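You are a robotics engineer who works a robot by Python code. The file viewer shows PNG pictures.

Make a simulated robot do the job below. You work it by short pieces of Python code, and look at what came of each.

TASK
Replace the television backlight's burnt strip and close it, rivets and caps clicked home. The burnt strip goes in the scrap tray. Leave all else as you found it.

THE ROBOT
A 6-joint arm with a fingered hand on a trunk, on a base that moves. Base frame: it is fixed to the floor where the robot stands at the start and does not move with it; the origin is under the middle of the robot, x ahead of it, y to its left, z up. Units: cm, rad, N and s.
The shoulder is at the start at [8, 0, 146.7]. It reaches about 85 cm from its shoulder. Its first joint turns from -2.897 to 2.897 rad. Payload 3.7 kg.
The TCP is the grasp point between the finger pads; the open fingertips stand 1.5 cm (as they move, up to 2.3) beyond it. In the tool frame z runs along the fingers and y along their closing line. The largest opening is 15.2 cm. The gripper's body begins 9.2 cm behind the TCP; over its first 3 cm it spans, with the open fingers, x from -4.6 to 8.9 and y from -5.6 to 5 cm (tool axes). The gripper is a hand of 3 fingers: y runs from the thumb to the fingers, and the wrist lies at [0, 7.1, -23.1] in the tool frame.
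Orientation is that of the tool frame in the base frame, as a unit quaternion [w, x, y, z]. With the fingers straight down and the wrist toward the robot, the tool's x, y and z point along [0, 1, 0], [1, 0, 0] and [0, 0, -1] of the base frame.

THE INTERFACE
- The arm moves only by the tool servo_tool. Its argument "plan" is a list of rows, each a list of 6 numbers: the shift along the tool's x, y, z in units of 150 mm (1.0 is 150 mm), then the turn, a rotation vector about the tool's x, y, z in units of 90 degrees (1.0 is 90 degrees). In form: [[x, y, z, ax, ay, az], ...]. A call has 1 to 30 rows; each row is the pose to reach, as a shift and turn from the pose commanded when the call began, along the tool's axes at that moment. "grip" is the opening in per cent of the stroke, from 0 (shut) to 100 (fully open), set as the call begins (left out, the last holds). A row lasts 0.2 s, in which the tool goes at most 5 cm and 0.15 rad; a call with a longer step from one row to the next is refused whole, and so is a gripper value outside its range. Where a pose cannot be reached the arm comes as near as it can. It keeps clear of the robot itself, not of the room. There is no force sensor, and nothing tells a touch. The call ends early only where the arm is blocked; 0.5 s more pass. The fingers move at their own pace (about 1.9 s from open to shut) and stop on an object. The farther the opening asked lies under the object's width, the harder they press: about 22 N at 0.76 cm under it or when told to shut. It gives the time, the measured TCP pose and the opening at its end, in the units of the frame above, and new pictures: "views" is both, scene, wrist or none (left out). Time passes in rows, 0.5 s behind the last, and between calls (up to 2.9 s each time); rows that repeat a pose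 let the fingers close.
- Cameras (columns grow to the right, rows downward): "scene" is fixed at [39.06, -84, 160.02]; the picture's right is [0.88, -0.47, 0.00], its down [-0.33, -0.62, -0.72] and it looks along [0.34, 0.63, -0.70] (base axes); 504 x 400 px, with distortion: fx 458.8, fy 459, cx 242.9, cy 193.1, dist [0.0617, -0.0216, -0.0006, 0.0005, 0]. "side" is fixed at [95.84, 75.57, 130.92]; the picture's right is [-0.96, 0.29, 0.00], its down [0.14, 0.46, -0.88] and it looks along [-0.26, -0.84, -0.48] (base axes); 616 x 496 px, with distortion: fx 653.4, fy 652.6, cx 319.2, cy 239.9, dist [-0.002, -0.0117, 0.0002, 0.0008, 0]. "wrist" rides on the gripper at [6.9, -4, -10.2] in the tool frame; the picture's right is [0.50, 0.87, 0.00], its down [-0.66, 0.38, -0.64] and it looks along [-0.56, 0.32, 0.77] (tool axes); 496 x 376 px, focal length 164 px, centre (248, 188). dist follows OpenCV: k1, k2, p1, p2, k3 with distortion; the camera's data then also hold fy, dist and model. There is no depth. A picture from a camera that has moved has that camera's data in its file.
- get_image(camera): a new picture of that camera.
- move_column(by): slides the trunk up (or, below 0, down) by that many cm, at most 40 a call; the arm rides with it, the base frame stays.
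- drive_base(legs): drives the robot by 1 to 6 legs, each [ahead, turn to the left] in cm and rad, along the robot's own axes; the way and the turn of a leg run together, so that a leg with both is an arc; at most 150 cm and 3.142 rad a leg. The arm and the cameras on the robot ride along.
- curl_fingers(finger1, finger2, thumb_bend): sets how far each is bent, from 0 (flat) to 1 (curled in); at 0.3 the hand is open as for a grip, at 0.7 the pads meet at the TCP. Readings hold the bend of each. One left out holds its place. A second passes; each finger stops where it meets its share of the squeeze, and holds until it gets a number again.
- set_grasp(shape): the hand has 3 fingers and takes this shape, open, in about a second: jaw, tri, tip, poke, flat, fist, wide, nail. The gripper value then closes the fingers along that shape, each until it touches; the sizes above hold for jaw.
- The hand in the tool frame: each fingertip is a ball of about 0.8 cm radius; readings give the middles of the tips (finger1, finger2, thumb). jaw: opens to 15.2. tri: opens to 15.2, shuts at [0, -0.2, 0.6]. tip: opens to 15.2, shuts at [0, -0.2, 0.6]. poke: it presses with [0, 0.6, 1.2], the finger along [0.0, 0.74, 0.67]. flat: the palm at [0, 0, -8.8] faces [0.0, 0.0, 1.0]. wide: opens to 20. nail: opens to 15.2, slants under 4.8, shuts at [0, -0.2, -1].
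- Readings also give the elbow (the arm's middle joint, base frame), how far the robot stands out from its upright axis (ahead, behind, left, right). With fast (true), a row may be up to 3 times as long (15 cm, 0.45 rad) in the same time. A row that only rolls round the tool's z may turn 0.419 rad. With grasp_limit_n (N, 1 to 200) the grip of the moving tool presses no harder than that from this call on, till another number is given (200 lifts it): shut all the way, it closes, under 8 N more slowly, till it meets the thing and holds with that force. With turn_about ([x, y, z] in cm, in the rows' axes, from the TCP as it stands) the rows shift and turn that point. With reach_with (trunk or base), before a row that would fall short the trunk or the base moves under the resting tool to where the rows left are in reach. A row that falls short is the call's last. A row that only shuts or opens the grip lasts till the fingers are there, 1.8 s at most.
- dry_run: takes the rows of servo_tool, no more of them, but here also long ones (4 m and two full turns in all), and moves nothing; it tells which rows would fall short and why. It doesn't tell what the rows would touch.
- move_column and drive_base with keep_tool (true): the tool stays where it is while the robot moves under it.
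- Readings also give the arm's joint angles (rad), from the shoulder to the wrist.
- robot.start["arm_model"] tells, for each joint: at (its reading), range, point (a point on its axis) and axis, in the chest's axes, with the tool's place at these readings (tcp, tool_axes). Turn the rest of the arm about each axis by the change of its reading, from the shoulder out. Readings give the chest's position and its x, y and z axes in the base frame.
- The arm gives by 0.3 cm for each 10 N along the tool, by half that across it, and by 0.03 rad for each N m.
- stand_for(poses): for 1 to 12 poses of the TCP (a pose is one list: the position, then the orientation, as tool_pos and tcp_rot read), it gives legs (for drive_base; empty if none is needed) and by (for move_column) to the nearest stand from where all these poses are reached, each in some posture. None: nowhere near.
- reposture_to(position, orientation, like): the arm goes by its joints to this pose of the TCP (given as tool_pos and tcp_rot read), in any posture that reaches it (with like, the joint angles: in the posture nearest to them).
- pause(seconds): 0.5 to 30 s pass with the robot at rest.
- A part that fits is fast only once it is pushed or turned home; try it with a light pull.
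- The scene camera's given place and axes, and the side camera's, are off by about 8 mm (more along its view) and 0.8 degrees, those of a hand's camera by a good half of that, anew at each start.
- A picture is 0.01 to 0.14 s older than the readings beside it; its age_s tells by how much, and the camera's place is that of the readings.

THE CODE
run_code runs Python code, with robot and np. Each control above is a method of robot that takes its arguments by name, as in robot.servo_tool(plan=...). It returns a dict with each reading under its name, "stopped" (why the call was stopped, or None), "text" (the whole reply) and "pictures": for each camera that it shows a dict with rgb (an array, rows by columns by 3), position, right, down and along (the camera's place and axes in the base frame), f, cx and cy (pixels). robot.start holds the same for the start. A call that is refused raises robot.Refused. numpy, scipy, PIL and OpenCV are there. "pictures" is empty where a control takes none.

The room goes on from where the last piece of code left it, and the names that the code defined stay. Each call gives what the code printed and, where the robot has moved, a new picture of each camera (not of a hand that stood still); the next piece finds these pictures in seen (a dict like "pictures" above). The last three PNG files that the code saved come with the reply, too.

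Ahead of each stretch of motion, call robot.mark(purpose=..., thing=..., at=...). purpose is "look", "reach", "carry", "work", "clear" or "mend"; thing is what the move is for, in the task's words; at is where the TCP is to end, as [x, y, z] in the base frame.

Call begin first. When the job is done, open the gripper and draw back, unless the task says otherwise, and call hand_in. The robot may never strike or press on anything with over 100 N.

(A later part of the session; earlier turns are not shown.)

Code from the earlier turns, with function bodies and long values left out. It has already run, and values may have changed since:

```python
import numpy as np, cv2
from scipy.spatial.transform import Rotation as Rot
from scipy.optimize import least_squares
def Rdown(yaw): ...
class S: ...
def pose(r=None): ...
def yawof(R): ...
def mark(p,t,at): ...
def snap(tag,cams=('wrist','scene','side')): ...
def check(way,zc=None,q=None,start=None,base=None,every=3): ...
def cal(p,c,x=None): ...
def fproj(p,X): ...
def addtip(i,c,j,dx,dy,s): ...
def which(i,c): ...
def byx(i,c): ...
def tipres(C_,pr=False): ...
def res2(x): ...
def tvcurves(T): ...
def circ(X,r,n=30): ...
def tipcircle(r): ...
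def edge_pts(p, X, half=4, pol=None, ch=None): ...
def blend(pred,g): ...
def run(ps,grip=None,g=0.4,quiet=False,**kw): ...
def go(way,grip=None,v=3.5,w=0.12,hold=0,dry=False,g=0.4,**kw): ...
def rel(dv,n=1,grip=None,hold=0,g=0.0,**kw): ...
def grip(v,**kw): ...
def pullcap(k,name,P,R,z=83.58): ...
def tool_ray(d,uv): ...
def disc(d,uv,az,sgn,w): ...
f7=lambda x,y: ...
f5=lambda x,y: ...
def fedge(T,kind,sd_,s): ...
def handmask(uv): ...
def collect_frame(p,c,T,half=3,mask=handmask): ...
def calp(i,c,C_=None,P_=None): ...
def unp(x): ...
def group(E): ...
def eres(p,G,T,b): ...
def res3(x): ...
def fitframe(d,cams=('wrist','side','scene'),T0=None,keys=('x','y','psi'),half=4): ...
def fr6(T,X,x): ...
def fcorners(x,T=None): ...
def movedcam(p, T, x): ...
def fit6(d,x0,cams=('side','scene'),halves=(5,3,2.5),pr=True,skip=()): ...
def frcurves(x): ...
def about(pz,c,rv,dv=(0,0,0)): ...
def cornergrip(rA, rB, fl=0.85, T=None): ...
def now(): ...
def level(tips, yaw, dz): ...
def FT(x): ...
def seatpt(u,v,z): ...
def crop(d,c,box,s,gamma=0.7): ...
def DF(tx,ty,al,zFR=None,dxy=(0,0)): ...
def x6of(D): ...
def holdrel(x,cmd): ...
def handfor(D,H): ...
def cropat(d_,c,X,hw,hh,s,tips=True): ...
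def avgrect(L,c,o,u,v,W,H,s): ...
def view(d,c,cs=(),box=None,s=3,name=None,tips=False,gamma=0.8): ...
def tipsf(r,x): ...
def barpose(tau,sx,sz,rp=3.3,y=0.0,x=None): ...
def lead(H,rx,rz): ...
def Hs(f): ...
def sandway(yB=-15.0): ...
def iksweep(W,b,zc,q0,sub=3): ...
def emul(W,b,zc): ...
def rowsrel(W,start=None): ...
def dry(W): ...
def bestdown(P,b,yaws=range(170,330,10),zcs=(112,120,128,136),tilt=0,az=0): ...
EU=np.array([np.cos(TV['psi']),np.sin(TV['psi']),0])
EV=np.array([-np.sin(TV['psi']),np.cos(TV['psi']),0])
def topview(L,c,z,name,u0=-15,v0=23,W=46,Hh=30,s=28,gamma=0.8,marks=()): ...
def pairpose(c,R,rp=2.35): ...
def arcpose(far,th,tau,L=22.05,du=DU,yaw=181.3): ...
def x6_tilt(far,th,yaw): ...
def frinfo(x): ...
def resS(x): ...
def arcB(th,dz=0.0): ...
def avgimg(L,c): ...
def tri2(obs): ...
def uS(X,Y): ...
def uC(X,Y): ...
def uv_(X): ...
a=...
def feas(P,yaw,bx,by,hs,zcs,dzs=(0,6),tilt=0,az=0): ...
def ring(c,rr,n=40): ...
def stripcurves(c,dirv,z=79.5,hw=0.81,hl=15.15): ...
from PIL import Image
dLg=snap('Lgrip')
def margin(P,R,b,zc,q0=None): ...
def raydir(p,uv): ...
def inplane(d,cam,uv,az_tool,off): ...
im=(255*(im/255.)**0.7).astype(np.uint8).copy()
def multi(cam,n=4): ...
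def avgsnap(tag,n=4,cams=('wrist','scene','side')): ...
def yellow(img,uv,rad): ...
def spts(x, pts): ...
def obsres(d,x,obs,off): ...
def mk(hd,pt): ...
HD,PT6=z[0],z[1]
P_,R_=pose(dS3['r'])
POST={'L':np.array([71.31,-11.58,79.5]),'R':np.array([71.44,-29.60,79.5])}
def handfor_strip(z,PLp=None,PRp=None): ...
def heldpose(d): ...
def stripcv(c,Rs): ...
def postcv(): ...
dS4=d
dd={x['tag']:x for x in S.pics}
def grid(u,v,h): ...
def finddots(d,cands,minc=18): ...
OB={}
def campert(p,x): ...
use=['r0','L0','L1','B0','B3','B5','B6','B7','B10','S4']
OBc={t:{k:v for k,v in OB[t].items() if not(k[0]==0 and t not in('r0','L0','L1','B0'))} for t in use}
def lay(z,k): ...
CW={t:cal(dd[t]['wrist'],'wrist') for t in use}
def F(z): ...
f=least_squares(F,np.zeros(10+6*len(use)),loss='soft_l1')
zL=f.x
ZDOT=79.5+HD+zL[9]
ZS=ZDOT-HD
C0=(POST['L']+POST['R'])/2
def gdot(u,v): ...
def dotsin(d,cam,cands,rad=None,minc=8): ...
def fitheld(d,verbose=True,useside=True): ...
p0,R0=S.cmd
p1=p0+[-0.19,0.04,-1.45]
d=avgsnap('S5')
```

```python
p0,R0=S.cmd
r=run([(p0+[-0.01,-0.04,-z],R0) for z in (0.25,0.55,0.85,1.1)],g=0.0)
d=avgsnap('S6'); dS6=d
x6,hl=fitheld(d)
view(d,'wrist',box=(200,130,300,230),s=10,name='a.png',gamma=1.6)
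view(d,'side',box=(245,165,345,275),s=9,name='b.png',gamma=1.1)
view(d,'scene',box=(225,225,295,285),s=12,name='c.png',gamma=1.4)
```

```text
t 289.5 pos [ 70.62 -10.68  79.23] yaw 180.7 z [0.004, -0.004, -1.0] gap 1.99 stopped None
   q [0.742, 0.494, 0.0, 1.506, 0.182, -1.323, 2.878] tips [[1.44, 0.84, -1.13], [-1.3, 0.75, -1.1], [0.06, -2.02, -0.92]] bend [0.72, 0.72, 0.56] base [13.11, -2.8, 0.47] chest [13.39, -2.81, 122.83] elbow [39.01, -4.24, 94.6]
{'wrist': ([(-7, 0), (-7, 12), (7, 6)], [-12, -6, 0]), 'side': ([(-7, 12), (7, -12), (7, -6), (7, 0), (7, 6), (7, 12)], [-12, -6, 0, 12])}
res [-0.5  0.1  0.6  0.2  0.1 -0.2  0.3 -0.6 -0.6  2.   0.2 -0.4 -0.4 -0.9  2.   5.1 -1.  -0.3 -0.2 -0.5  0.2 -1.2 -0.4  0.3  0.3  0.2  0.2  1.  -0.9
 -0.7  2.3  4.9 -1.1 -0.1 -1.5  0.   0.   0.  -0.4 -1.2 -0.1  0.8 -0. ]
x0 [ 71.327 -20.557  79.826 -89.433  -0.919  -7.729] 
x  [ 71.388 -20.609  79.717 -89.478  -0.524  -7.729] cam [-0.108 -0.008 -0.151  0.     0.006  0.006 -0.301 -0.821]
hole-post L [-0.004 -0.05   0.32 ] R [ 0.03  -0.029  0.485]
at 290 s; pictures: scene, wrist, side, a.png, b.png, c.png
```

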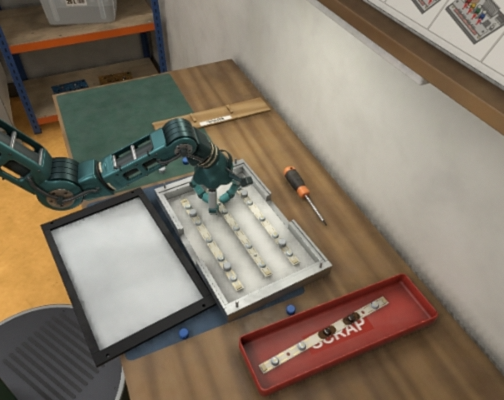

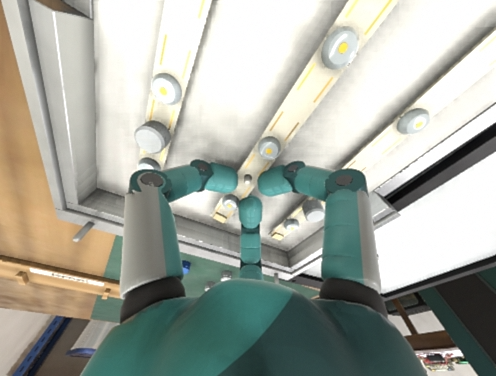

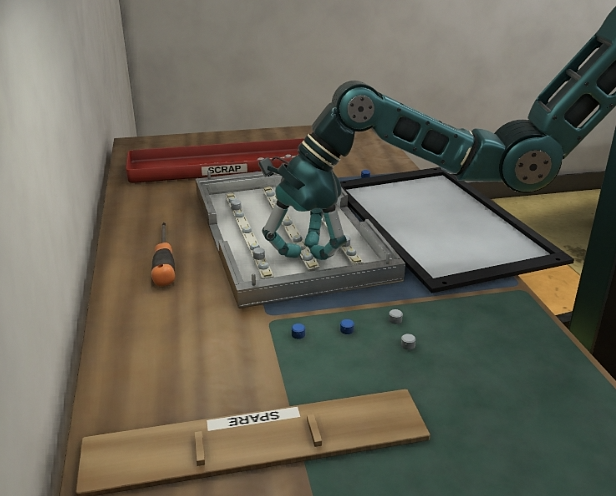

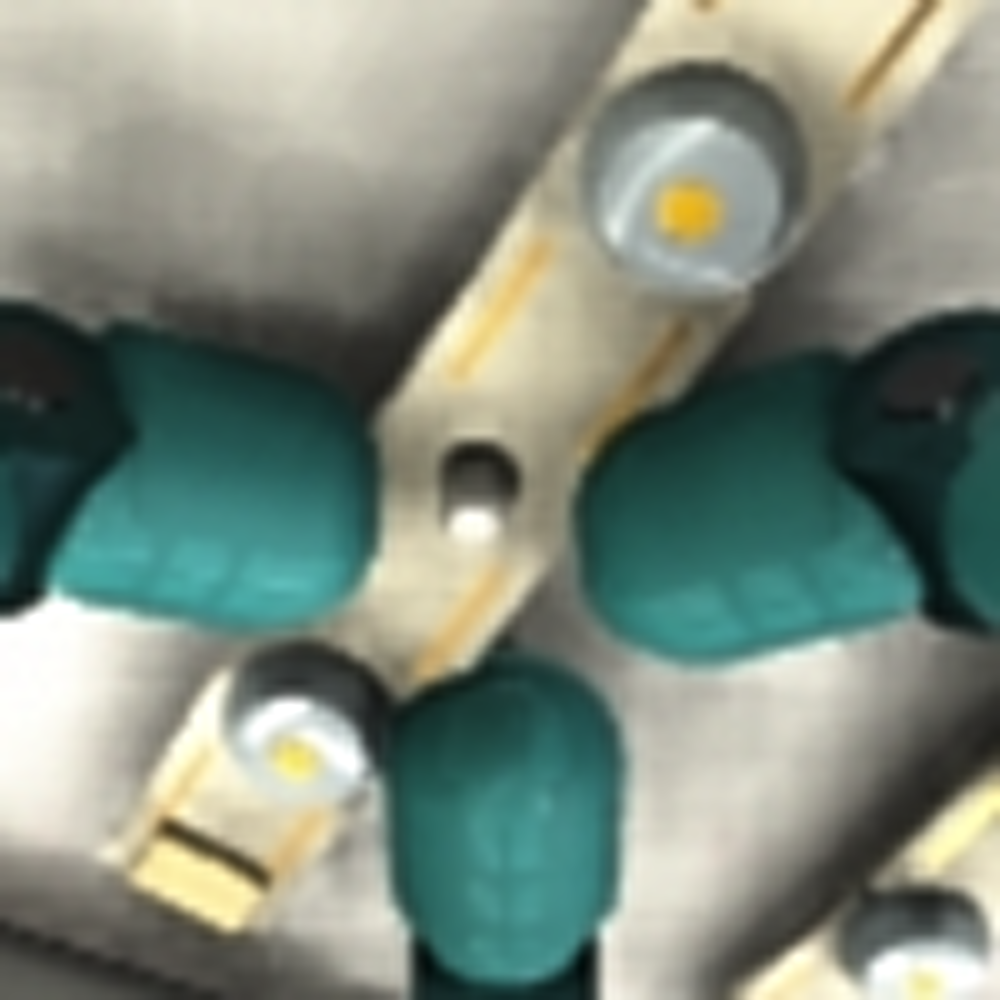

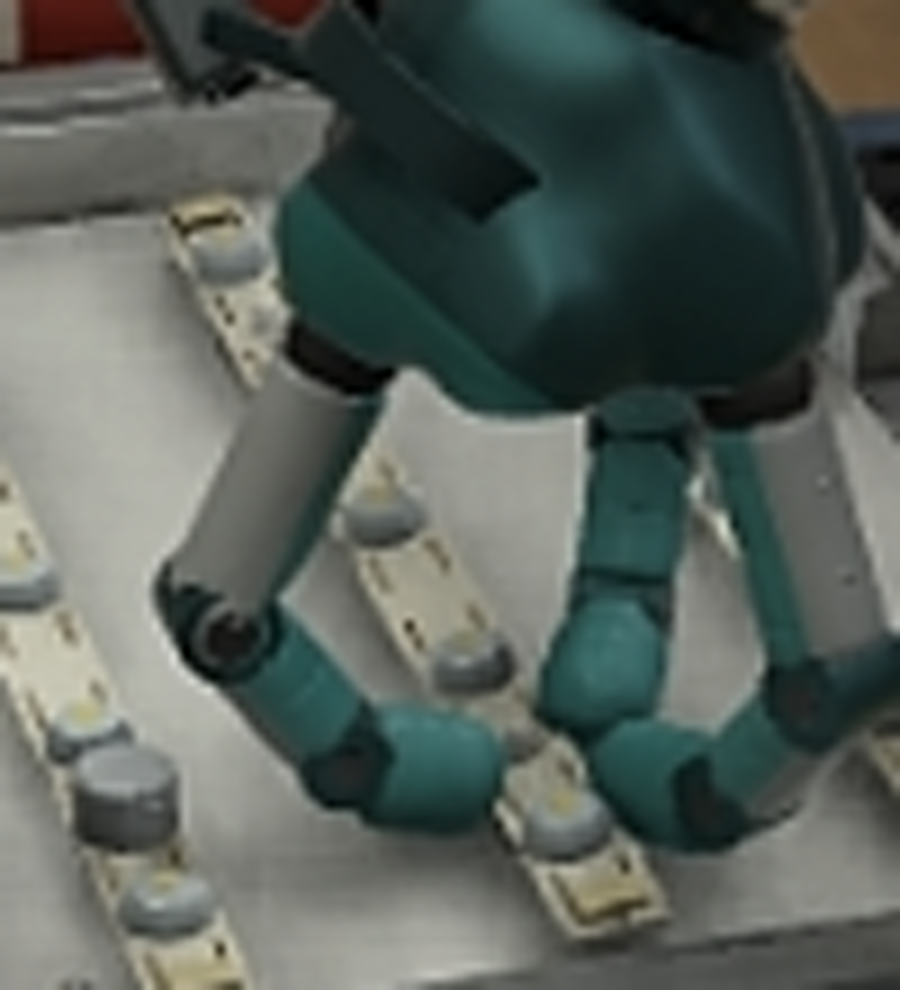

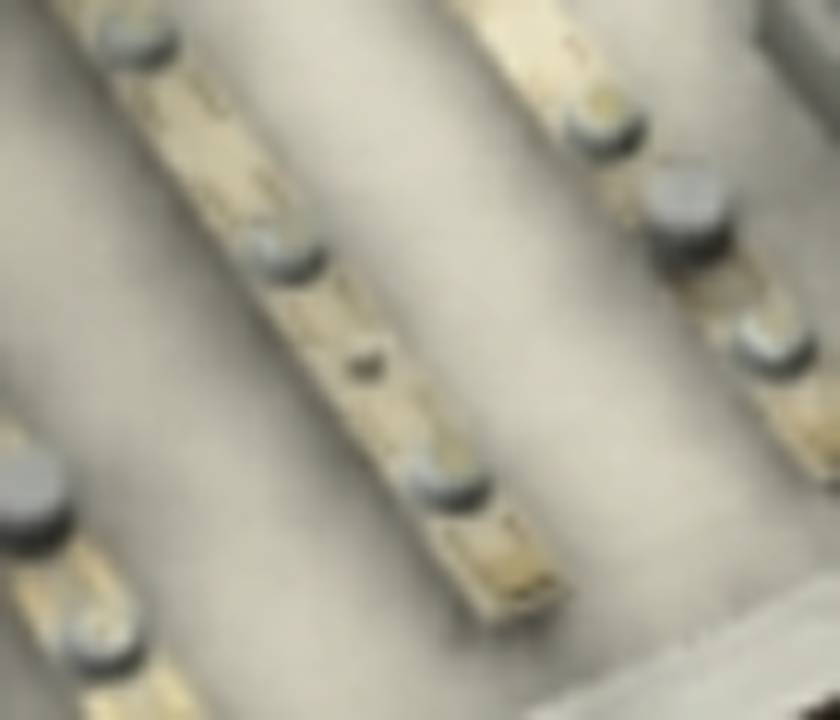

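```python
mark('clear','spare strip (on its posts)',[70.6,-10.7,83])
p0,R0=S.cmd
r=grip(25)
r=go([(p0+[0.05,0,2.6],R0,1.2)],g=0.0)
d=avgsnap('S7'); dS7=d
G={(u,v):gdot(u,v) for u in(-7,0,7) for v in(-12,-6,0,6,12)}
ob=dotsin(d,'wrist',G,minc=18); p=cal(d['wrist'],'wrist')
print({k:np.round(v-fproj(p,G[k][None])[0],1).tolist() for k,v in ob.items()})
view(d,'wrist',cs=postcv(),box=(200,110,300,210),s=10,name='a.png',gamma=1.6)
view(d,'side',box=(215,165,375,285),s=6,name='b.png',gamma=1.1)
```

```text
t 290.5 pos [ 70.63 -10.68  79.26] yaw 180.7 z [0.004, -0.004, -1.0] gap 3.57 stopped None
   q [0.742, 0.494, 0.0, 1.508, 0.182, -1.323, 2.88] tips [[2.27, 1.33, -0.96], [-2.31, 1.44, -1.03], [0.01, -2.69, -0.99]] bend [0.65, 0.65, 0.51] base [13.11, -2.8, 0.47] chest [13.39, -2.81, 122.83] elbow [39.01, -4.24, 94.6]
t 291.7 pos [ 70.62 -10.77  81.88] yaw 180.7 z [0.007, -0.004, -1.0] gap 3.59 stopped None
   q [0.74, 0.522, 0.0, 1.56, 0.178, -1.4, 2.896] tips [[2.27, 1.33, -0.96], [-2.31, 1.44, -1.03], [0.01, -2.69, -0.99]] bend [0.65, 0.65, 0.51] base [13.11, -2.8, 0.47] chest [13.38, -2.8, 122.83] elbow [39.69, -4.22, 95.05]
{(-7, 0): [0.4, 0.0], (-7, 12): [-0.6, 0.6], (0, 0): [0.3, -1.9], (0, 6): [-0.4, -0.7], (7, 6): [-1.2, -0.3], (7, 12): [-1.2, -0.0]}
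at 292 s; pictures: scene, wrist, side, a.png, b.png
```

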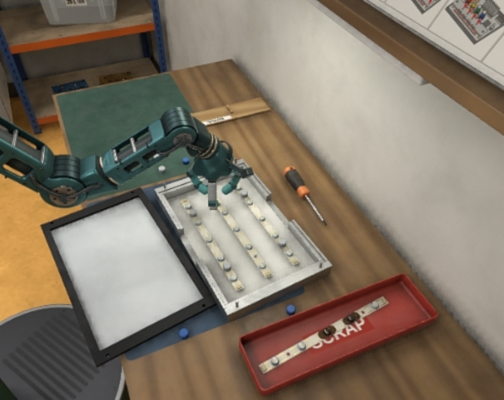

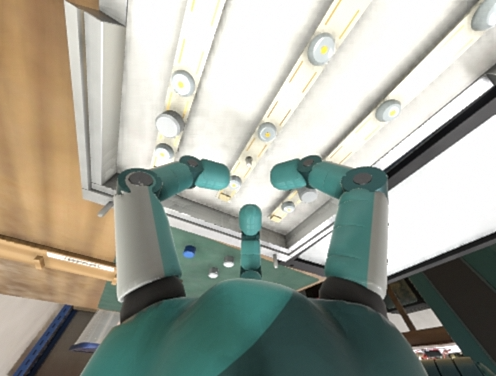

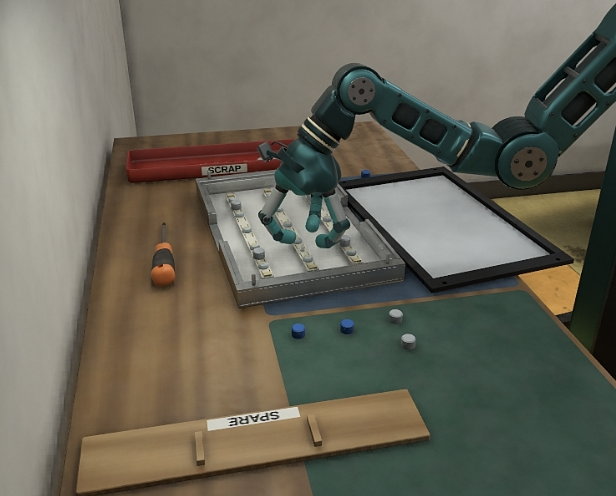

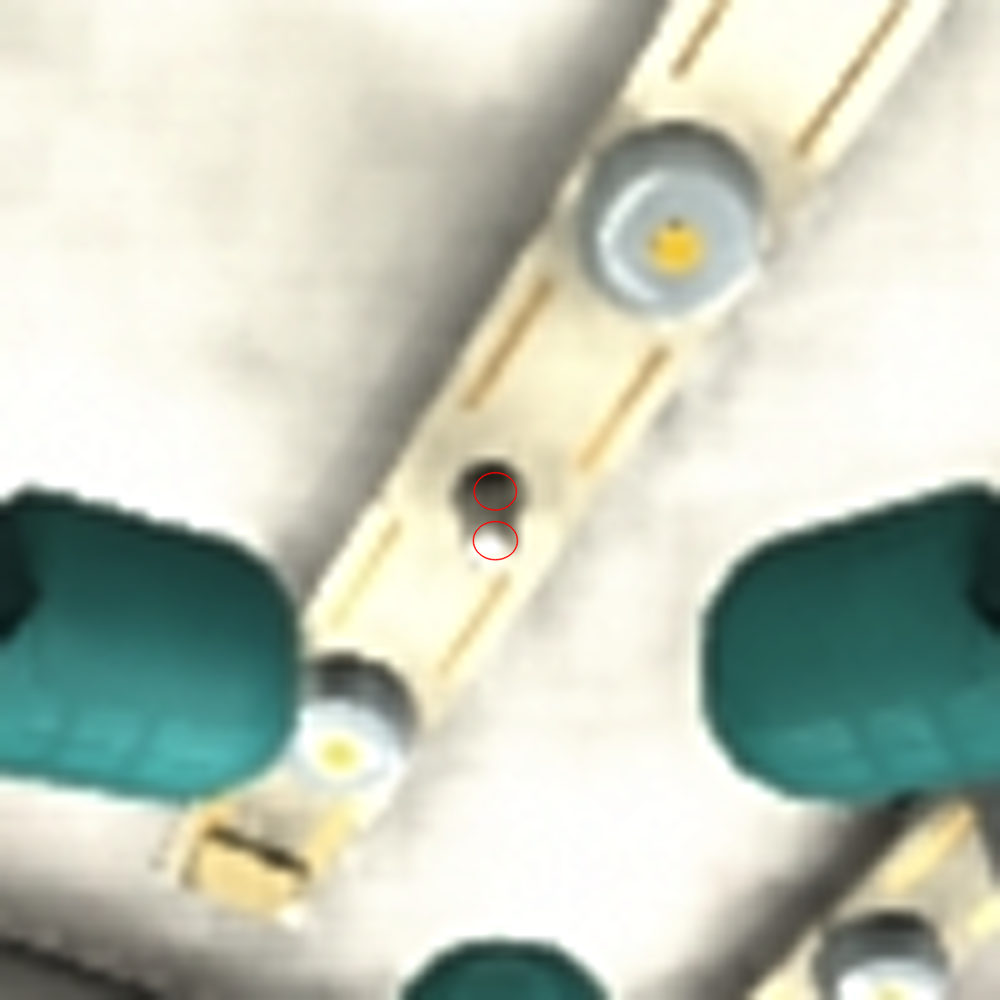

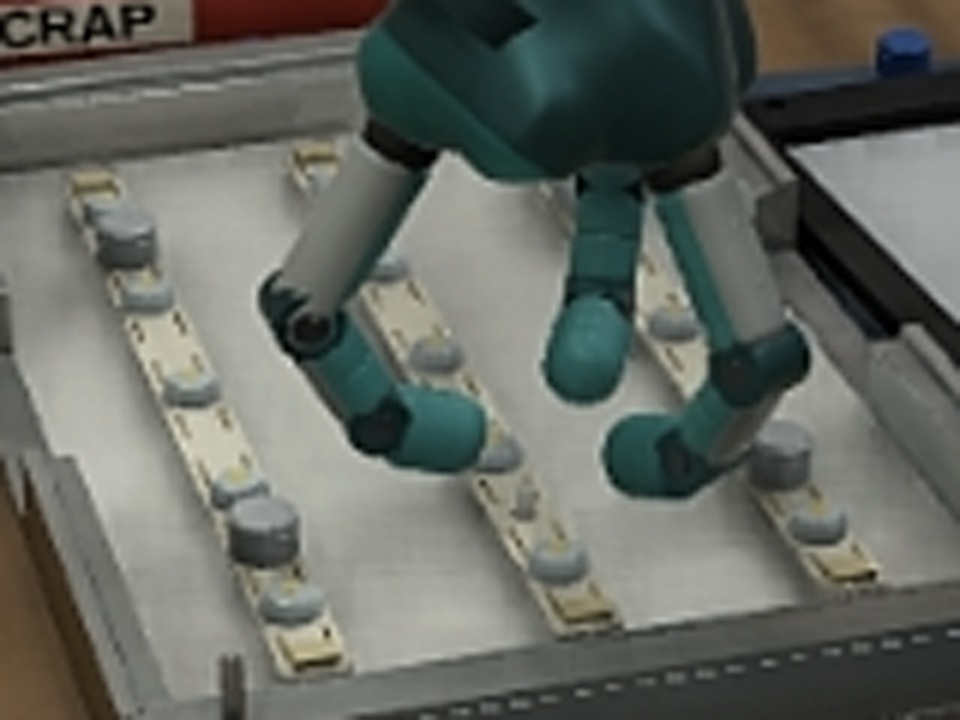

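```python
RK=Rdown(235)
K2=np.array([64.58,13.58,78.6])+0.11*RK[:,1]
mark('reach','left rivet (parked)',list(K2))
way=[(np.array([70.2,-9,85.8]),Rdown(184)),(K2+[0.6,-2.5,7.0],Rdown(229),4.0),(K2+[0,0,2.6],RK,2.5)]
q=check(way,every=4)
r=go(way,grip=21,w=0.14)
d=snap('K2a')
view(d,'wrist',cs=[ring([64.58,13.58,79.3],0.84),ring([64.58,13.58,78.2],0.84)],box=(200,120,300,210),s=9,name='a.png',tips=True)
```

```text
0 [ 70.514 -10.323  82.87 ] 182 [ 0.728  0.526  1.599  0.182 -1.444  2.897] err 0.00 elbow [40.014 -4.311 95.081]
4 [68.073 -0.634 85.716] 203 [ 0.572  0.489  1.792  0.315 -1.643  2.768] err 0.00 elbow [39.54  -1.126 94.356]
8 [65.168 10.79  85.602] 229 [ 0.354  0.463  1.836  0.45  -1.724  2.613] err 0.00 elbow [38.759  2.952 93.862]
11 [64.517 13.49  81.2  ] 235 [ 0.3    0.406  1.743  0.475 -1.611  2.504] err 0.00 elbow [36.977  3.656 92.871]
t 294.4 pos [64.72 13.5  81.23] yaw 234.6 z [0.002, -0.001, -1.0] gap 3.16 stopped None
   q [0.309, 0.412, 0.0, 1.733, 0.473, -1.606, 2.503] tips [[2.14, 1.22, -1.03], [-2.06, 1.21, -0.94], [-0.02, -2.33, -0.9]] bend [0.68, 0.67, 0.53] base [13.11, -2.8, 0.47] chest [13.38, -2.81, 122.83] elbow [37.15, 3.9, 92.9]
at 294 s; pictures: scene, wrist, side, a.png
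```

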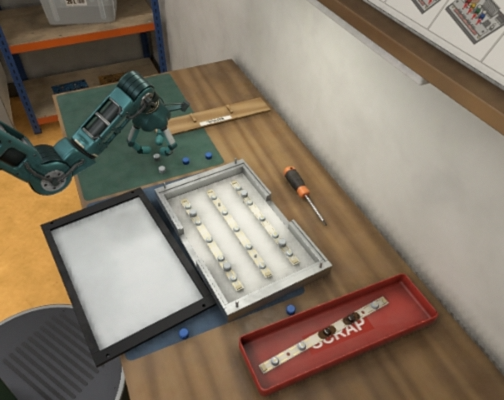

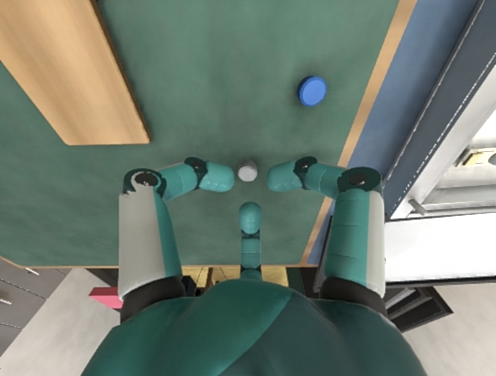

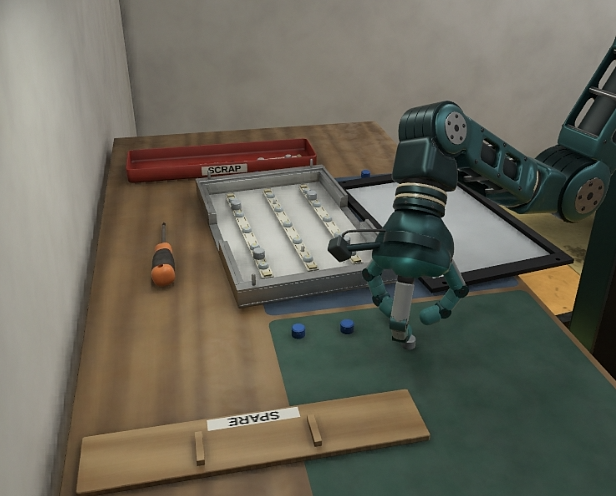

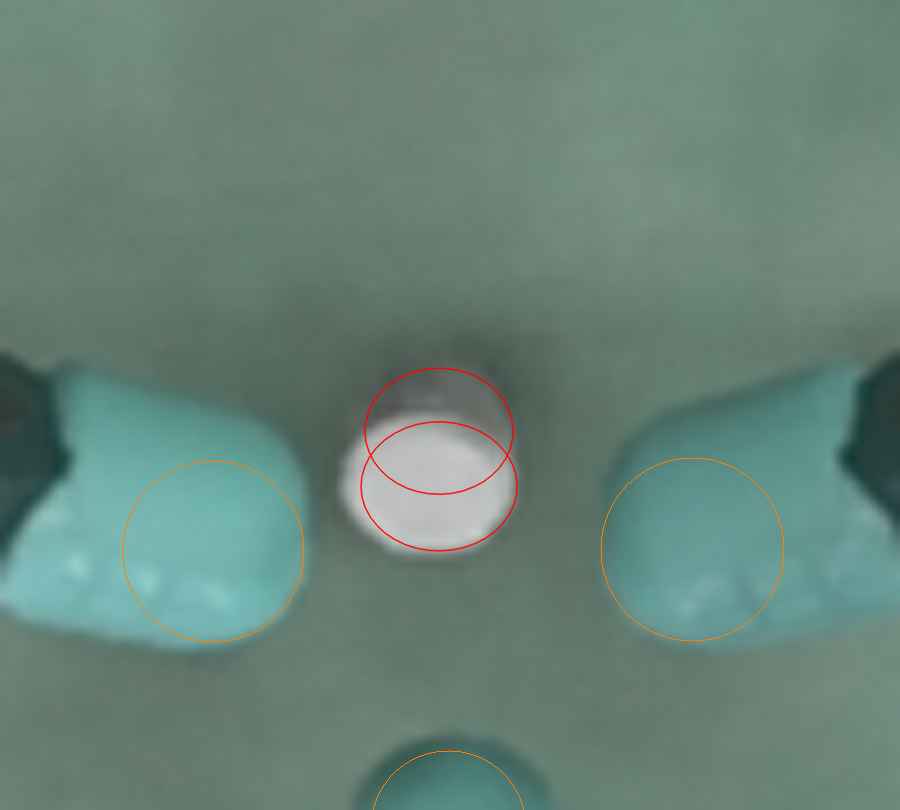

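```python
K2=np.array([64.52,13.62,78.58])
r=go([(K2,RK,1.2)],g=0.0)
r=grip(0,grasp_limit_n=15); tipcircle(r)
d=snap('K2b')
view(d,'wrist',box=(210,150,290,220),s=10,name='a.png',gamma=0.8)
RV=Rdown(182)
def rivpose(k,z,R,off=(0,-0.11)):
    P=POST[k]-R@np.array([off[0],off[1],0]); P[2]=z; return P
mark('carry','left rivet (onto the left post)',list(rivpose('L',79.7,RV)))
way=[(K2+[0,0,2.0],RK,1.5),(K2+[0.6,-2.0,7.0],Rdown(230),3.0),(rivpose('L',85.5,RV)+[-0.4,2,0],Rdown(185),3.5),(rivpose('L',81.6,RV),RV,2.0)]
r=go(way,w=0.13); tipcircle(r)
d=avgsnap('RL0'); dRL0=d
view(d,'wrist',cs=postcv(),box=(210,140,290,210),s=12,name='b.png',gamma=1.2)
view(d,'side',cs=postcv(),box=(270,215,340,275),s=13,name='c.png',gamma=0.9)
```

```text
t 295.6 pos [64.6  13.64 78.63] yaw 235.1 z [0.0, -0.0, -1.0] gap 3.16 stopped None
   q [0.304, 0.38, 0.0, 1.681, 0.475, -1.534, 2.463] tips [[2.14, 1.22, -1.03], [-2.06, 1.21, -0.94], [-0.02, -2.33, -0.9]] bend [0.68, 0.67, 0.53] base [13.11, -2.8, 0.47] chest [13.38, -2.8, 122.83] elbow [36.16, 3.61, 92.22]
t 296.9 pos [64.62 13.62 78.68] yaw 235.1 z [0.0, -0.0, -1.0] gap 1.34 stopped None
   q [0.305, 0.38, 0.0, 1.682, 0.475, -1.534, 2.463] tips [[1.19, 0.67, -0.97], [-1.16, 0.73, -1.06], [0.01, -1.58, -1.13]] bend [0.73, 0.73, 0.58] base [13.1, -2.8, 0.47] chest [13.38, -2.8, 122.83] elbow [36.39, 3.49, 92.67]
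   tip circle: tool [-0.006 -0.137  1.443] world [64.693 13.736 79.733]
t 300.4 pos [ 71.18 -11.61  81.71] yaw 182.1 z [-0.004, -0.004, -1.0] gap 1.27 stopped None
   q [0.757, 0.55, 0.0, 1.508, 0.204, -1.391, 2.854] tips [[1.19, 0.67, -0.97], [-1.16, 0.73, -1.06], [0.01, -1.58, -1.13]] bend [0.73, 0.73, 0.58] base [13.11, -2.8, 0.47] chest [13.38, -2.8, 122.83] elbow [40.47, -4.64, 95.71]
   tip circle: tool [-0.006 -0.137  1.443] world [ 71.321 -11.594  82.763]
at 300 s; pictures: scene, wrist, side, a.png, b.png, c.png
```

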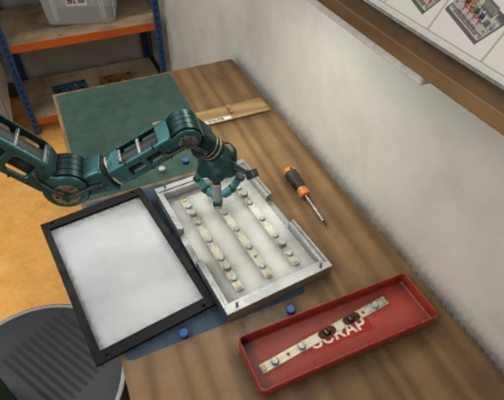

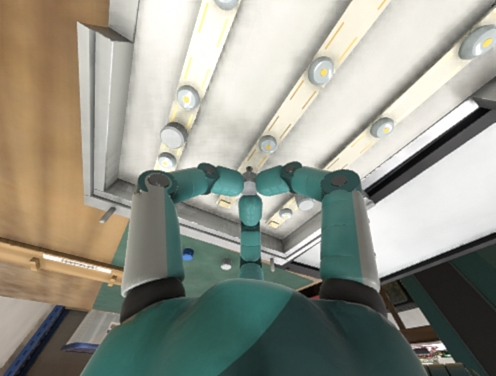

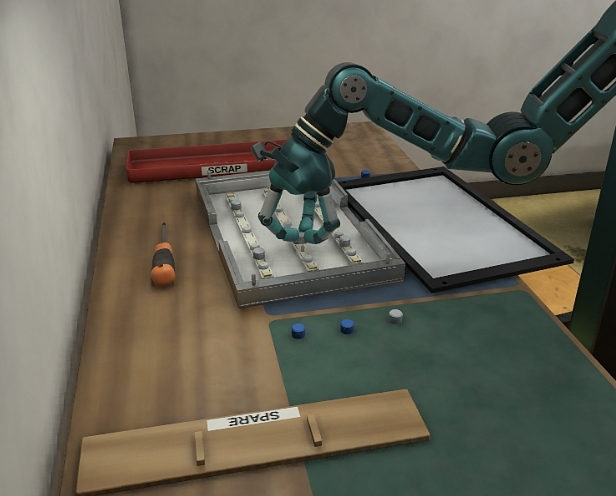

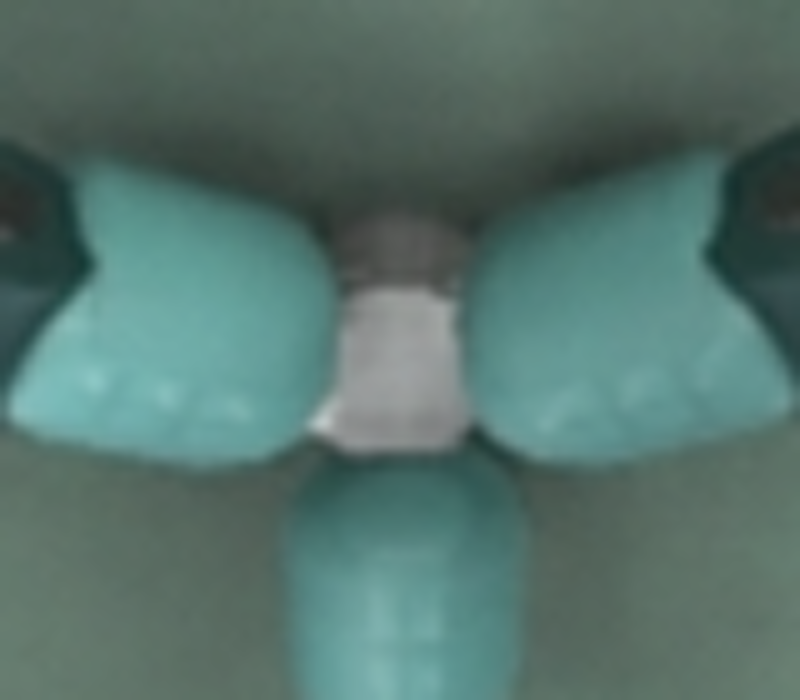

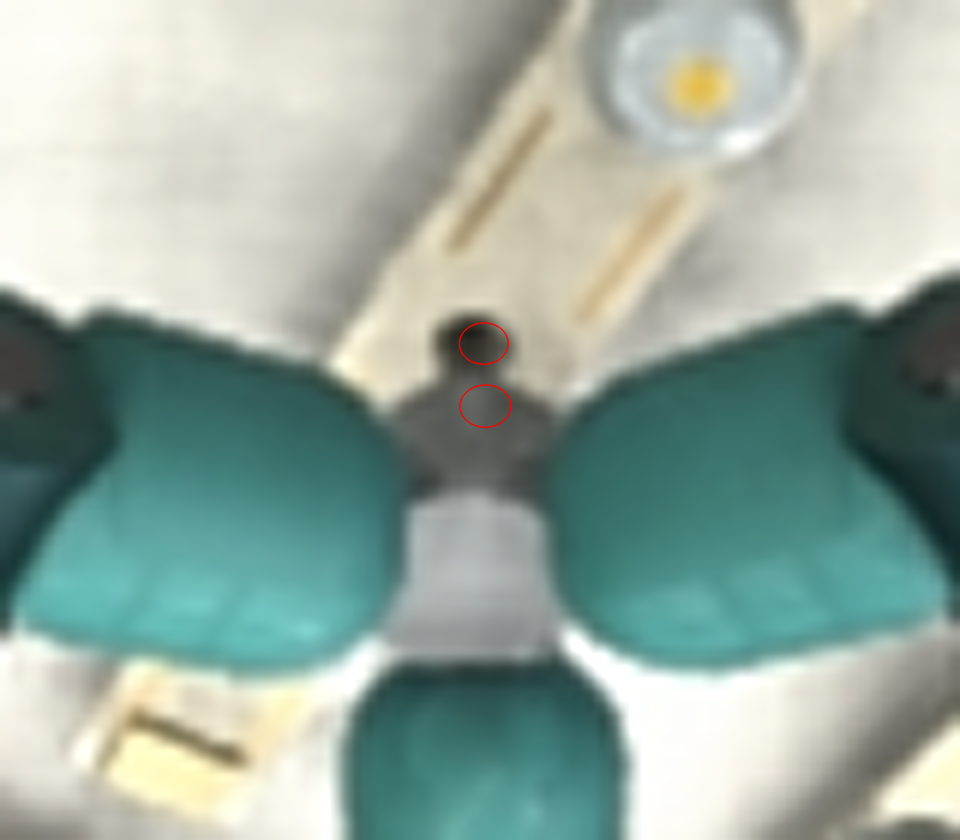

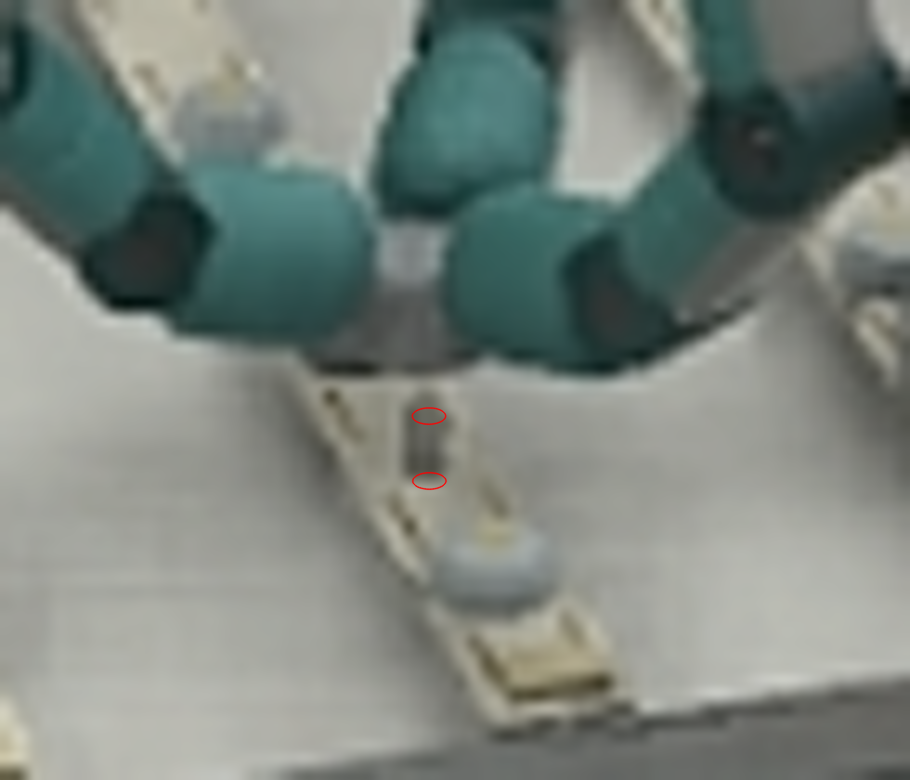

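```python
def campose(d,verbose=False):
    G={(u,v):gdot(u,v) for u in(-7,7) for v in(-12,-6,0,6,12)}
    g=dotsin(d,'wrist',G,minc=18); p0=cal(d['wrist'],'wrist')
    def F(z): return np.r_[((fproj(campert(p0,z),np.array([G[k] for k in g]))-np.array(list(g.values())))/0.15).ravel(),z[:3]/0.12,z[3:]/0.2]
    f=least_squares(F,np.zeros(6),loss='soft_l1')
    if verbose: print(list(g),np.round(f.fun,1),f.x)
    return campert(p0,f.x)
def camR(p): return np.array([p['right'],p['down'],p['along']]).T
dd={x['tag']:x for x in S.pics}; print(list(dd)[-45:])
pL=campose(dLg,True)
XL=np.r_[POST['L'][:2],ZS]
RIVCAM=camR(pL).T@(XL+[0,0,0.5]-pL['position']); print('rivet mid in camera (left grip)',RIVCAM)
P_,R_=pose(dLg['r']); print('in tool',R_.T@(XL-P_))
def rivoff(d,k):
    p=campose(d,True); X=np.array(p['position'])+camR(p)@RIVCAM
    o=X-np.r_[POST[k][:2],ZS+0.5]; print('rivet - seat',o); return o
o=rivoff(dRL0,'L')
a=view(dLg,'wrist',box=(220,155,280,215),s=9,gamma=1.0); b_=view(dRL0,'wrist',box=(220,155,280,215),s=9,gamma=1.0)
im=np.hstack([a,b_]).copy()
for x in (270,810): cv2.line(im,(x,0),(x,540),(255,0,0),1)
for y in (180,270,360): cv2.line(im,(0,y),(1080,y),(255,0,0),1)
Image.fromarray(im).save('a.png')
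```

```text
['B5', 'B6', 'B7', 'B8', 'relB', 'stand2', 'preS', 'gripS', 'S30', 'S72', 'Shang', 'Sstand', 'Slow', 'Sdown', 'aboveRR', 'gripRR', 'pullRR', 'upRR', 'r0', 'pk1', 'pk1up', 'L0', 'Lgrip', 'L1', 'pk2', 'pk2up', 'B0', 'B4b', 'B9', 'B10', 'T0', 'T1', 'T2', 'S0', 'S1', 'S2', 'S3', 'S3a', 'S4', 'S5', 'S6', 'S7', 'K2a', 'K2b', 'RL0']
Traceback (most recent call last):
  File "code171", line 11, in <module>
    pL=campose(dLg,True)
  File "code171", line 6, in campose
    f=least_squares(F,np.zeros(6),loss='soft_l1')
  File "code171", line 5, in F
    def F(z): return np.r_[((fproj(campert(p0,z),np.array([G[k] for k in g]))-np.array(list(g.values())))/0.15).ravel(),z[:3]/0.12,z[3:]/0.2]
                             ~~~~~^^^^^^^^^^^^^^^^^^^^^^^^^^^^^^^^^^^^^^^^^^^
  File "code18", line 9, in fproj
    X=np.atleast_2d(X); Xc=(X-p['position'])@np.array([p['right'],p['down'],p['along']]).T
                            ~^~~~~~~~~~~~~~
ValueError: operands could not be broadcast together with shapes (1,0) (3,)
at 300 s; pictures: none, as the robot has not moved
```

```python
G={(u,v):gdot(u,v) for u in(-7,7) for v in(-12,-6,0,6,12)}
view(dLg,'wrist',cs=[X[None] for X in G.values()],s=2,name='a.png')
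view(dd['gripRR'],'wrist',cs=[X[None] for X in G.values()],s=2,name='b.png')
print(dLg['wrist']['position'],dLg['r']['tool_pos'],dLg['wrist'].get('age_s'))
```

```text
[ 79.25 -11.7   89.76] [71.21, -11.6, 79.65] 0.024
at 300 s; pictures: a.png, b.png
```

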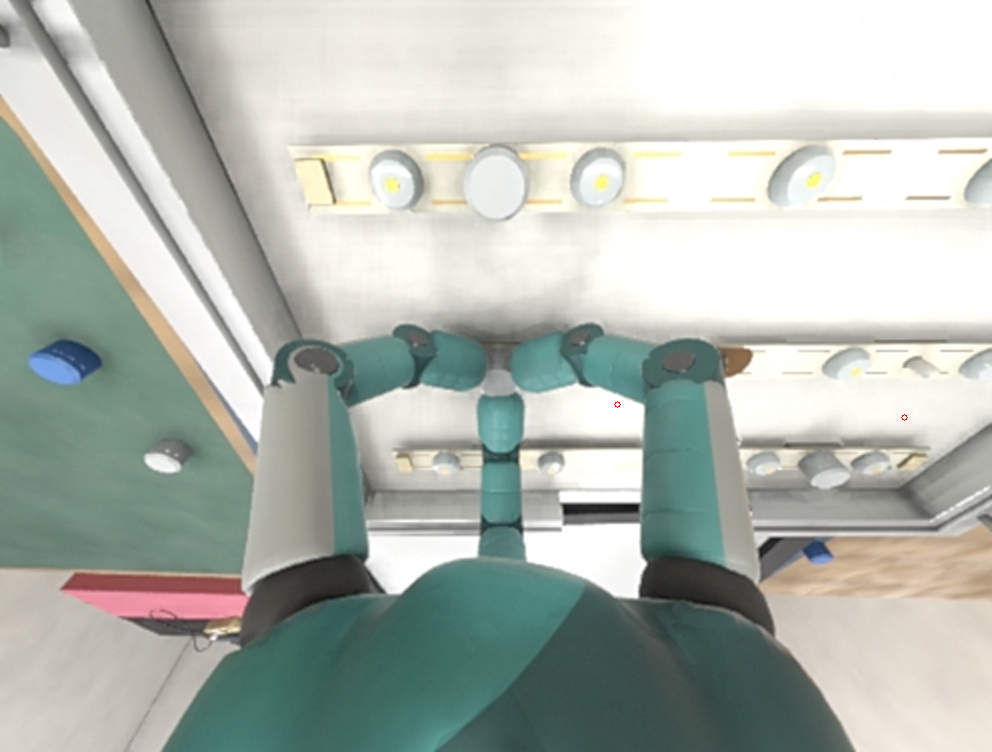

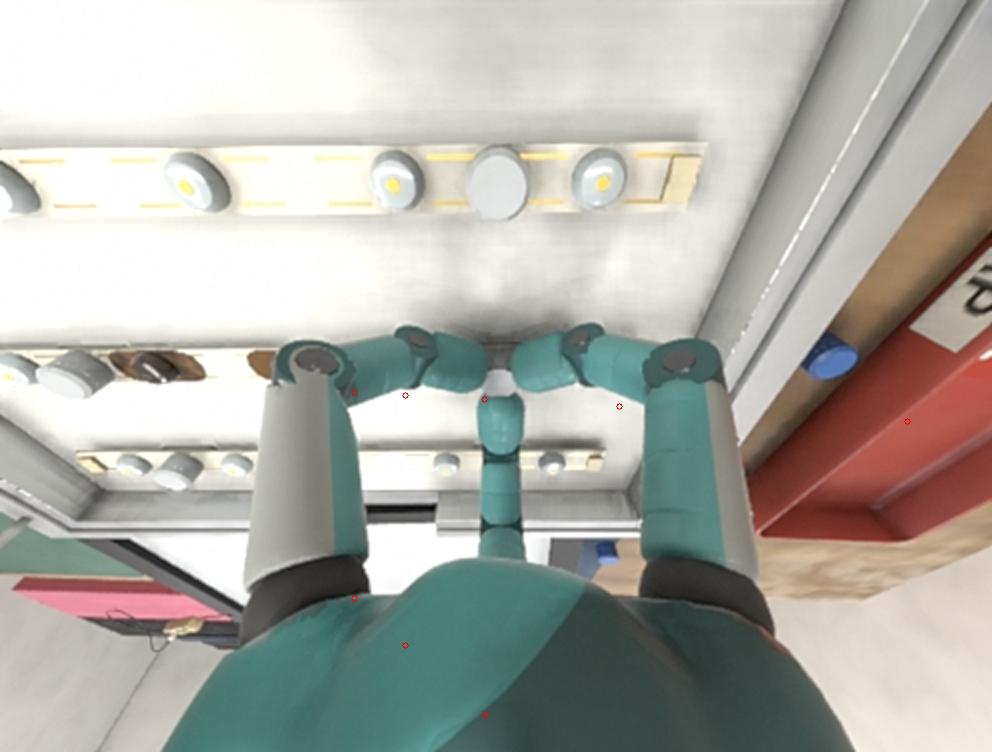

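```python
print(EU,EV,C0,ZDOT,POST); print(G[(7,6)]); print(cal(dLg['wrist'],'wrist')['position'])
```

```text
[1.    0.007 0.   ] [-0.007  1.     0.   ] [ 71.375 -20.57   79.5  ] 80.03231008865087 {'L': array([ 71.31, -11.56,  79.5 ]), 'R': array([ 71.44, -29.58,  79.5 ])}
[ 78.334 -14.522  80.032]
[ 79.155 -12.443  90.814]
at 300 s; pictures: none, as the robot has not moved
```

```python
def camR(p):
    M=np.array([p['right'],p['down'],p['along']],float); U,_,Vt=np.linalg.svd(M); return U@Vt
G={(u,v):gdot(u,v) for u in(-7,0,7) for v in(-12,-6,0,6,12)}
ob=dotsin(dS7,'wrist',G,minc=18); p=cal(dS7['wrist'],'wrist')
print({k:np.round(v-fproj(p,G[k][None])[0],1).tolist() for k,v in ob.items()})
refs=[]
for d_,k in ((dLg,'L'),(dd['gripRR'],'R')):
    pL=campose(d_,True); XL=np.r_[POST[k][:2],ZS]
    refs.append(camR(pL)@(XL+[0,0,0.5]-pL['position'])); print('rivet mid in camera',refs[-1])
    P_,R_=pose(d_['r']); print('in tool',R_.T@(XL-P_))
RIVCAM=np.mean(refs,0)
def rivoff(d,k):
    p=campose(d,True); X=np.array(p['position'])+camR(p).T@RIVCAM
    o=X-np.r_[POST[k][:2],ZS+0.5]; print('rivet - seat',o); return o
o=rivoff(dRL0,'L')
a=view(dLg,'wrist',box=(230,160,270,210),s=9,gamma=1.0); a2=view(dd['gripRR'],'wrist',box=(230,160,270,210),s=9,gamma=1.0); b_=view(dRL0,'wrist',box=(230,160,270,210),s=9,gamma=1.0)
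im=np.hstack([a,a2,b_]).copy()
for x in (180,540,900): cv2.line(im,(x,0),(x,540),(255,0,0),1)
for y in (135,225,315): cv2.line(im,(0,y),(1080,y),(255,0,0),1)
Image.fromarray(im).save('a.png')
```

```text
{(-7, 0): [0.4, 0.0], (-7, 12): [-0.6, 0.6], (0, 0): [0.3, -1.9], (0, 6): [-0.4, -0.7], (7, 6): [-1.2, -0.3], (7, 12): [-1.2, -0.0]}
[(-7, -12), (-7, -6), (-7, 6), (-7, 12), (7, 0), (7, 6), (7, 12)] [ 0.4 -0.2 -0.6  0.   1.   0.4  0.7 -0.1 -0.4  0.7  0.3 -0.  -0.7 -0.8  0.3  0.2 -0.4  0.4  0.2  0.3] [ 0.039  0.021 -0.049  0.084  0.034  0.052]
rivet mid in camera [ 0.035 -0.268 13.995]
in tool [ 0.067 -0.084  0.335]
[(-7, -12), (-7, -6), (-7, 6), (-7, 12), (7, -12), (7, -6), (7, 0)] [ 0.2 -0.  -0.5 -0.3 -0.2  0.2  0.9  0.4 -0.2  1.   0.3 -0.6 -0.2 -0.4 -0.3  0.1 -0.5 -0.2 -0.2 -0.1] [-0.032  0.012 -0.058 -0.038 -0.041 -0.026]
rivet mid in camera [ 0.098 -0.251 13.997]
in tool [-0.033 -0.177  0.315]
[(-7, -6), (-7, 0), (-7, 12), (7, 6), (7, 12)] [-0.1  0.1 -0.2  0.3  1.4 -0.1 -0.5 -1.2  0.4  0.7 -0.9 -0.4 -0.8  0.8 -0.2  0.1] [-0.112 -0.054 -0.091  0.158 -0.048  0.017]
rivet - seat [0.012 0.025 1.982]
at 300 s; pictures: a.png
```

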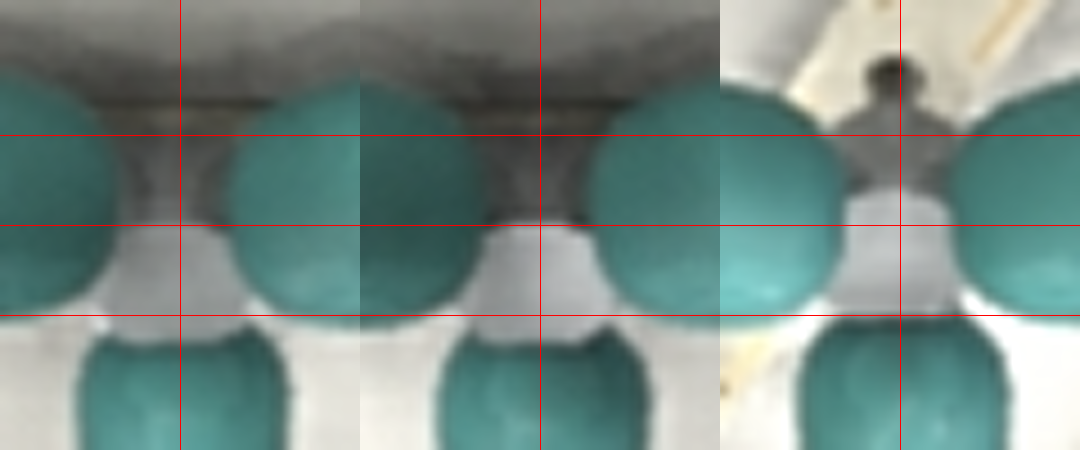

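```python
d=avgsnap('RL0b',n=10); 
P_,R_=pose(d['r'])
def rivcv(c,zb,h=1.1,rr=0.825): return [ring([c[0],c[1],zb],rr),ring([c[0],c[1],zb+h],rr)]
zb=ZS+1.98-0.25
ims=[]
for cs in ([],rivcv(POST['L'],zb)+postcv()):
    im=view(d,'side',cs=cs,box=(287,225,319,257),s=17,gamma=0.6); ims.append(im)
Image.fromarray(np.hstack(ims)).save('a.png')
pw=campose(d)
dw={'wrist':d['wrist']}
ims=[]
for cs in ([],rivcv(POST['L'],zb)+postcv()):
    im=crop(d,'wrist',(234,162,266,200),17,0.8).copy()
    for cv in cs:
        uv=(fproj(pw,cv)-[234,162]+0.5)*17-0.5; cv2.polylines(im,[np.round(uv*8).astype(np.int32)],False,(255,0,0),1,cv2.LINE_AA,3)
    ims.append(im)
Image.fromarray(np.hstack(ims)).save('b.png')
```

```text
at 300 s; pictures: a.png, b.png
```

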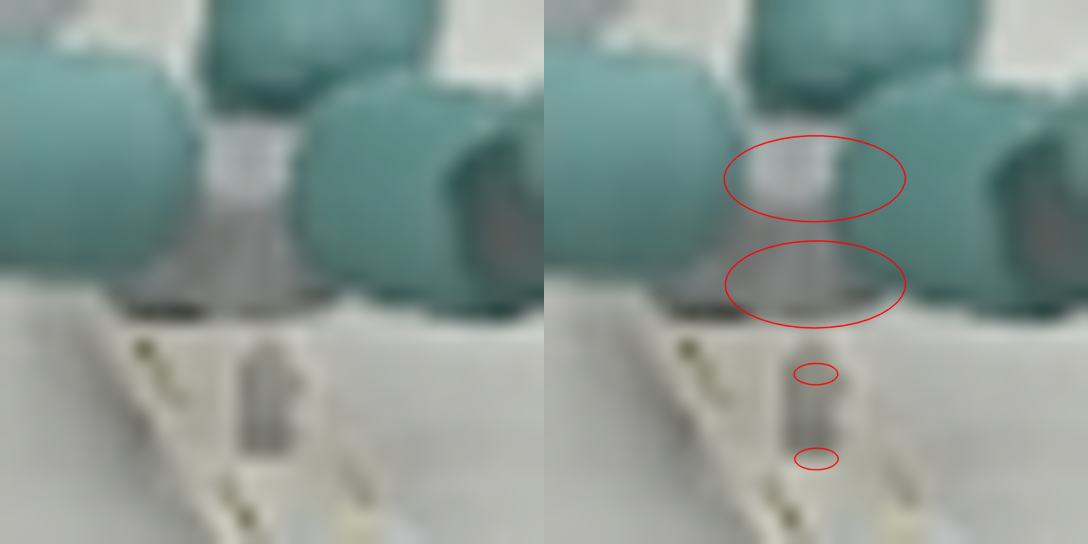

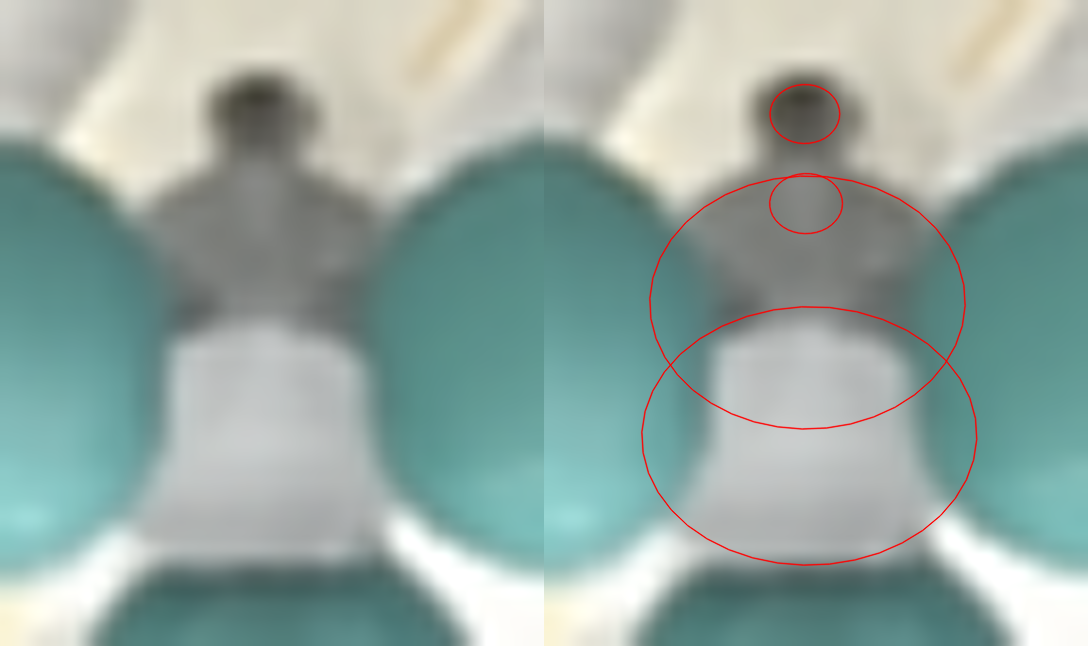

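```python
p0,R0=S.cmd; print(p0)
mark('work','left rivet (press home)',list(p0+[0,0,-2.3]))
r=run([(p0+[0,-0.01,-z],R0) for z in (0.35,0.7,1.0,1.3,1.6,1.85,2.1,2.35)],g=0.0); tipcircle(r)
d=avgsnap('RL1'); dRL1=d
o=rivoff(d,'L')
def rivview(d,k,zb,name,box=None):
    pw=campose(d); ims=[]
    for cs in ([],rivcv(POST[k],zb,1.17)):
        im=crop(d,'wrist',(230,160,270,205),13,0.8).copy()
        for cv in cs:
            uv=(fproj(pw,cv)-[230,160]+0.5)*13-0.5; cv2.polylines(im,[np.round(uv*8).astype(np.int32)],False,(255,0,0),1,cv2.LINE_AA,3)
        ims.append(im)
    Image.fromarray(np.hstack(ims)).save(name)
rivview(d,'L',ZS,'a.png')
view(d,'side',cs=rivcv(POST['L'],ZS+0.12,1.17),box=(270,225,340,275),s=13,name='c.png',gamma=0.8)
```

```text
[ 71.192 -11.582  81.644]
t 302.5 pos [ 71.21 -11.53  79.93] yaw 182.3 z [0.003, -0.006, -1.0] gap 1.29 stopped None
   q [0.757, 0.531, 0.0, 1.468, 0.208, -1.328, 2.84] tips [[1.19, 0.67, -0.97], [-1.16, 0.73, -1.06], [0.01, -1.58, -1.13]] bend [0.73, 0.73, 0.58] base [13.1, -2.8, 0.47] chest [13.11, -2.59, 122.81] elbow [39.97, -4.8, 95.23]
   tip circle: tool [-0.006 -0.137  1.443] world [ 71.344 -11.512  80.984]
[(-7, 0), (-7, 12), (7, 6)] [-0.  -0.1 -0.   0.2  0.1 -0.  -0.4 -0.5 -0.2  0.2  0.3  0.2] [-0.051 -0.06  -0.018  0.036  0.054  0.032]
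rivet - seat [0.001 0.032 0.318]
at 302 s; pictures: scene, wrist, side, a.png, c.png
```

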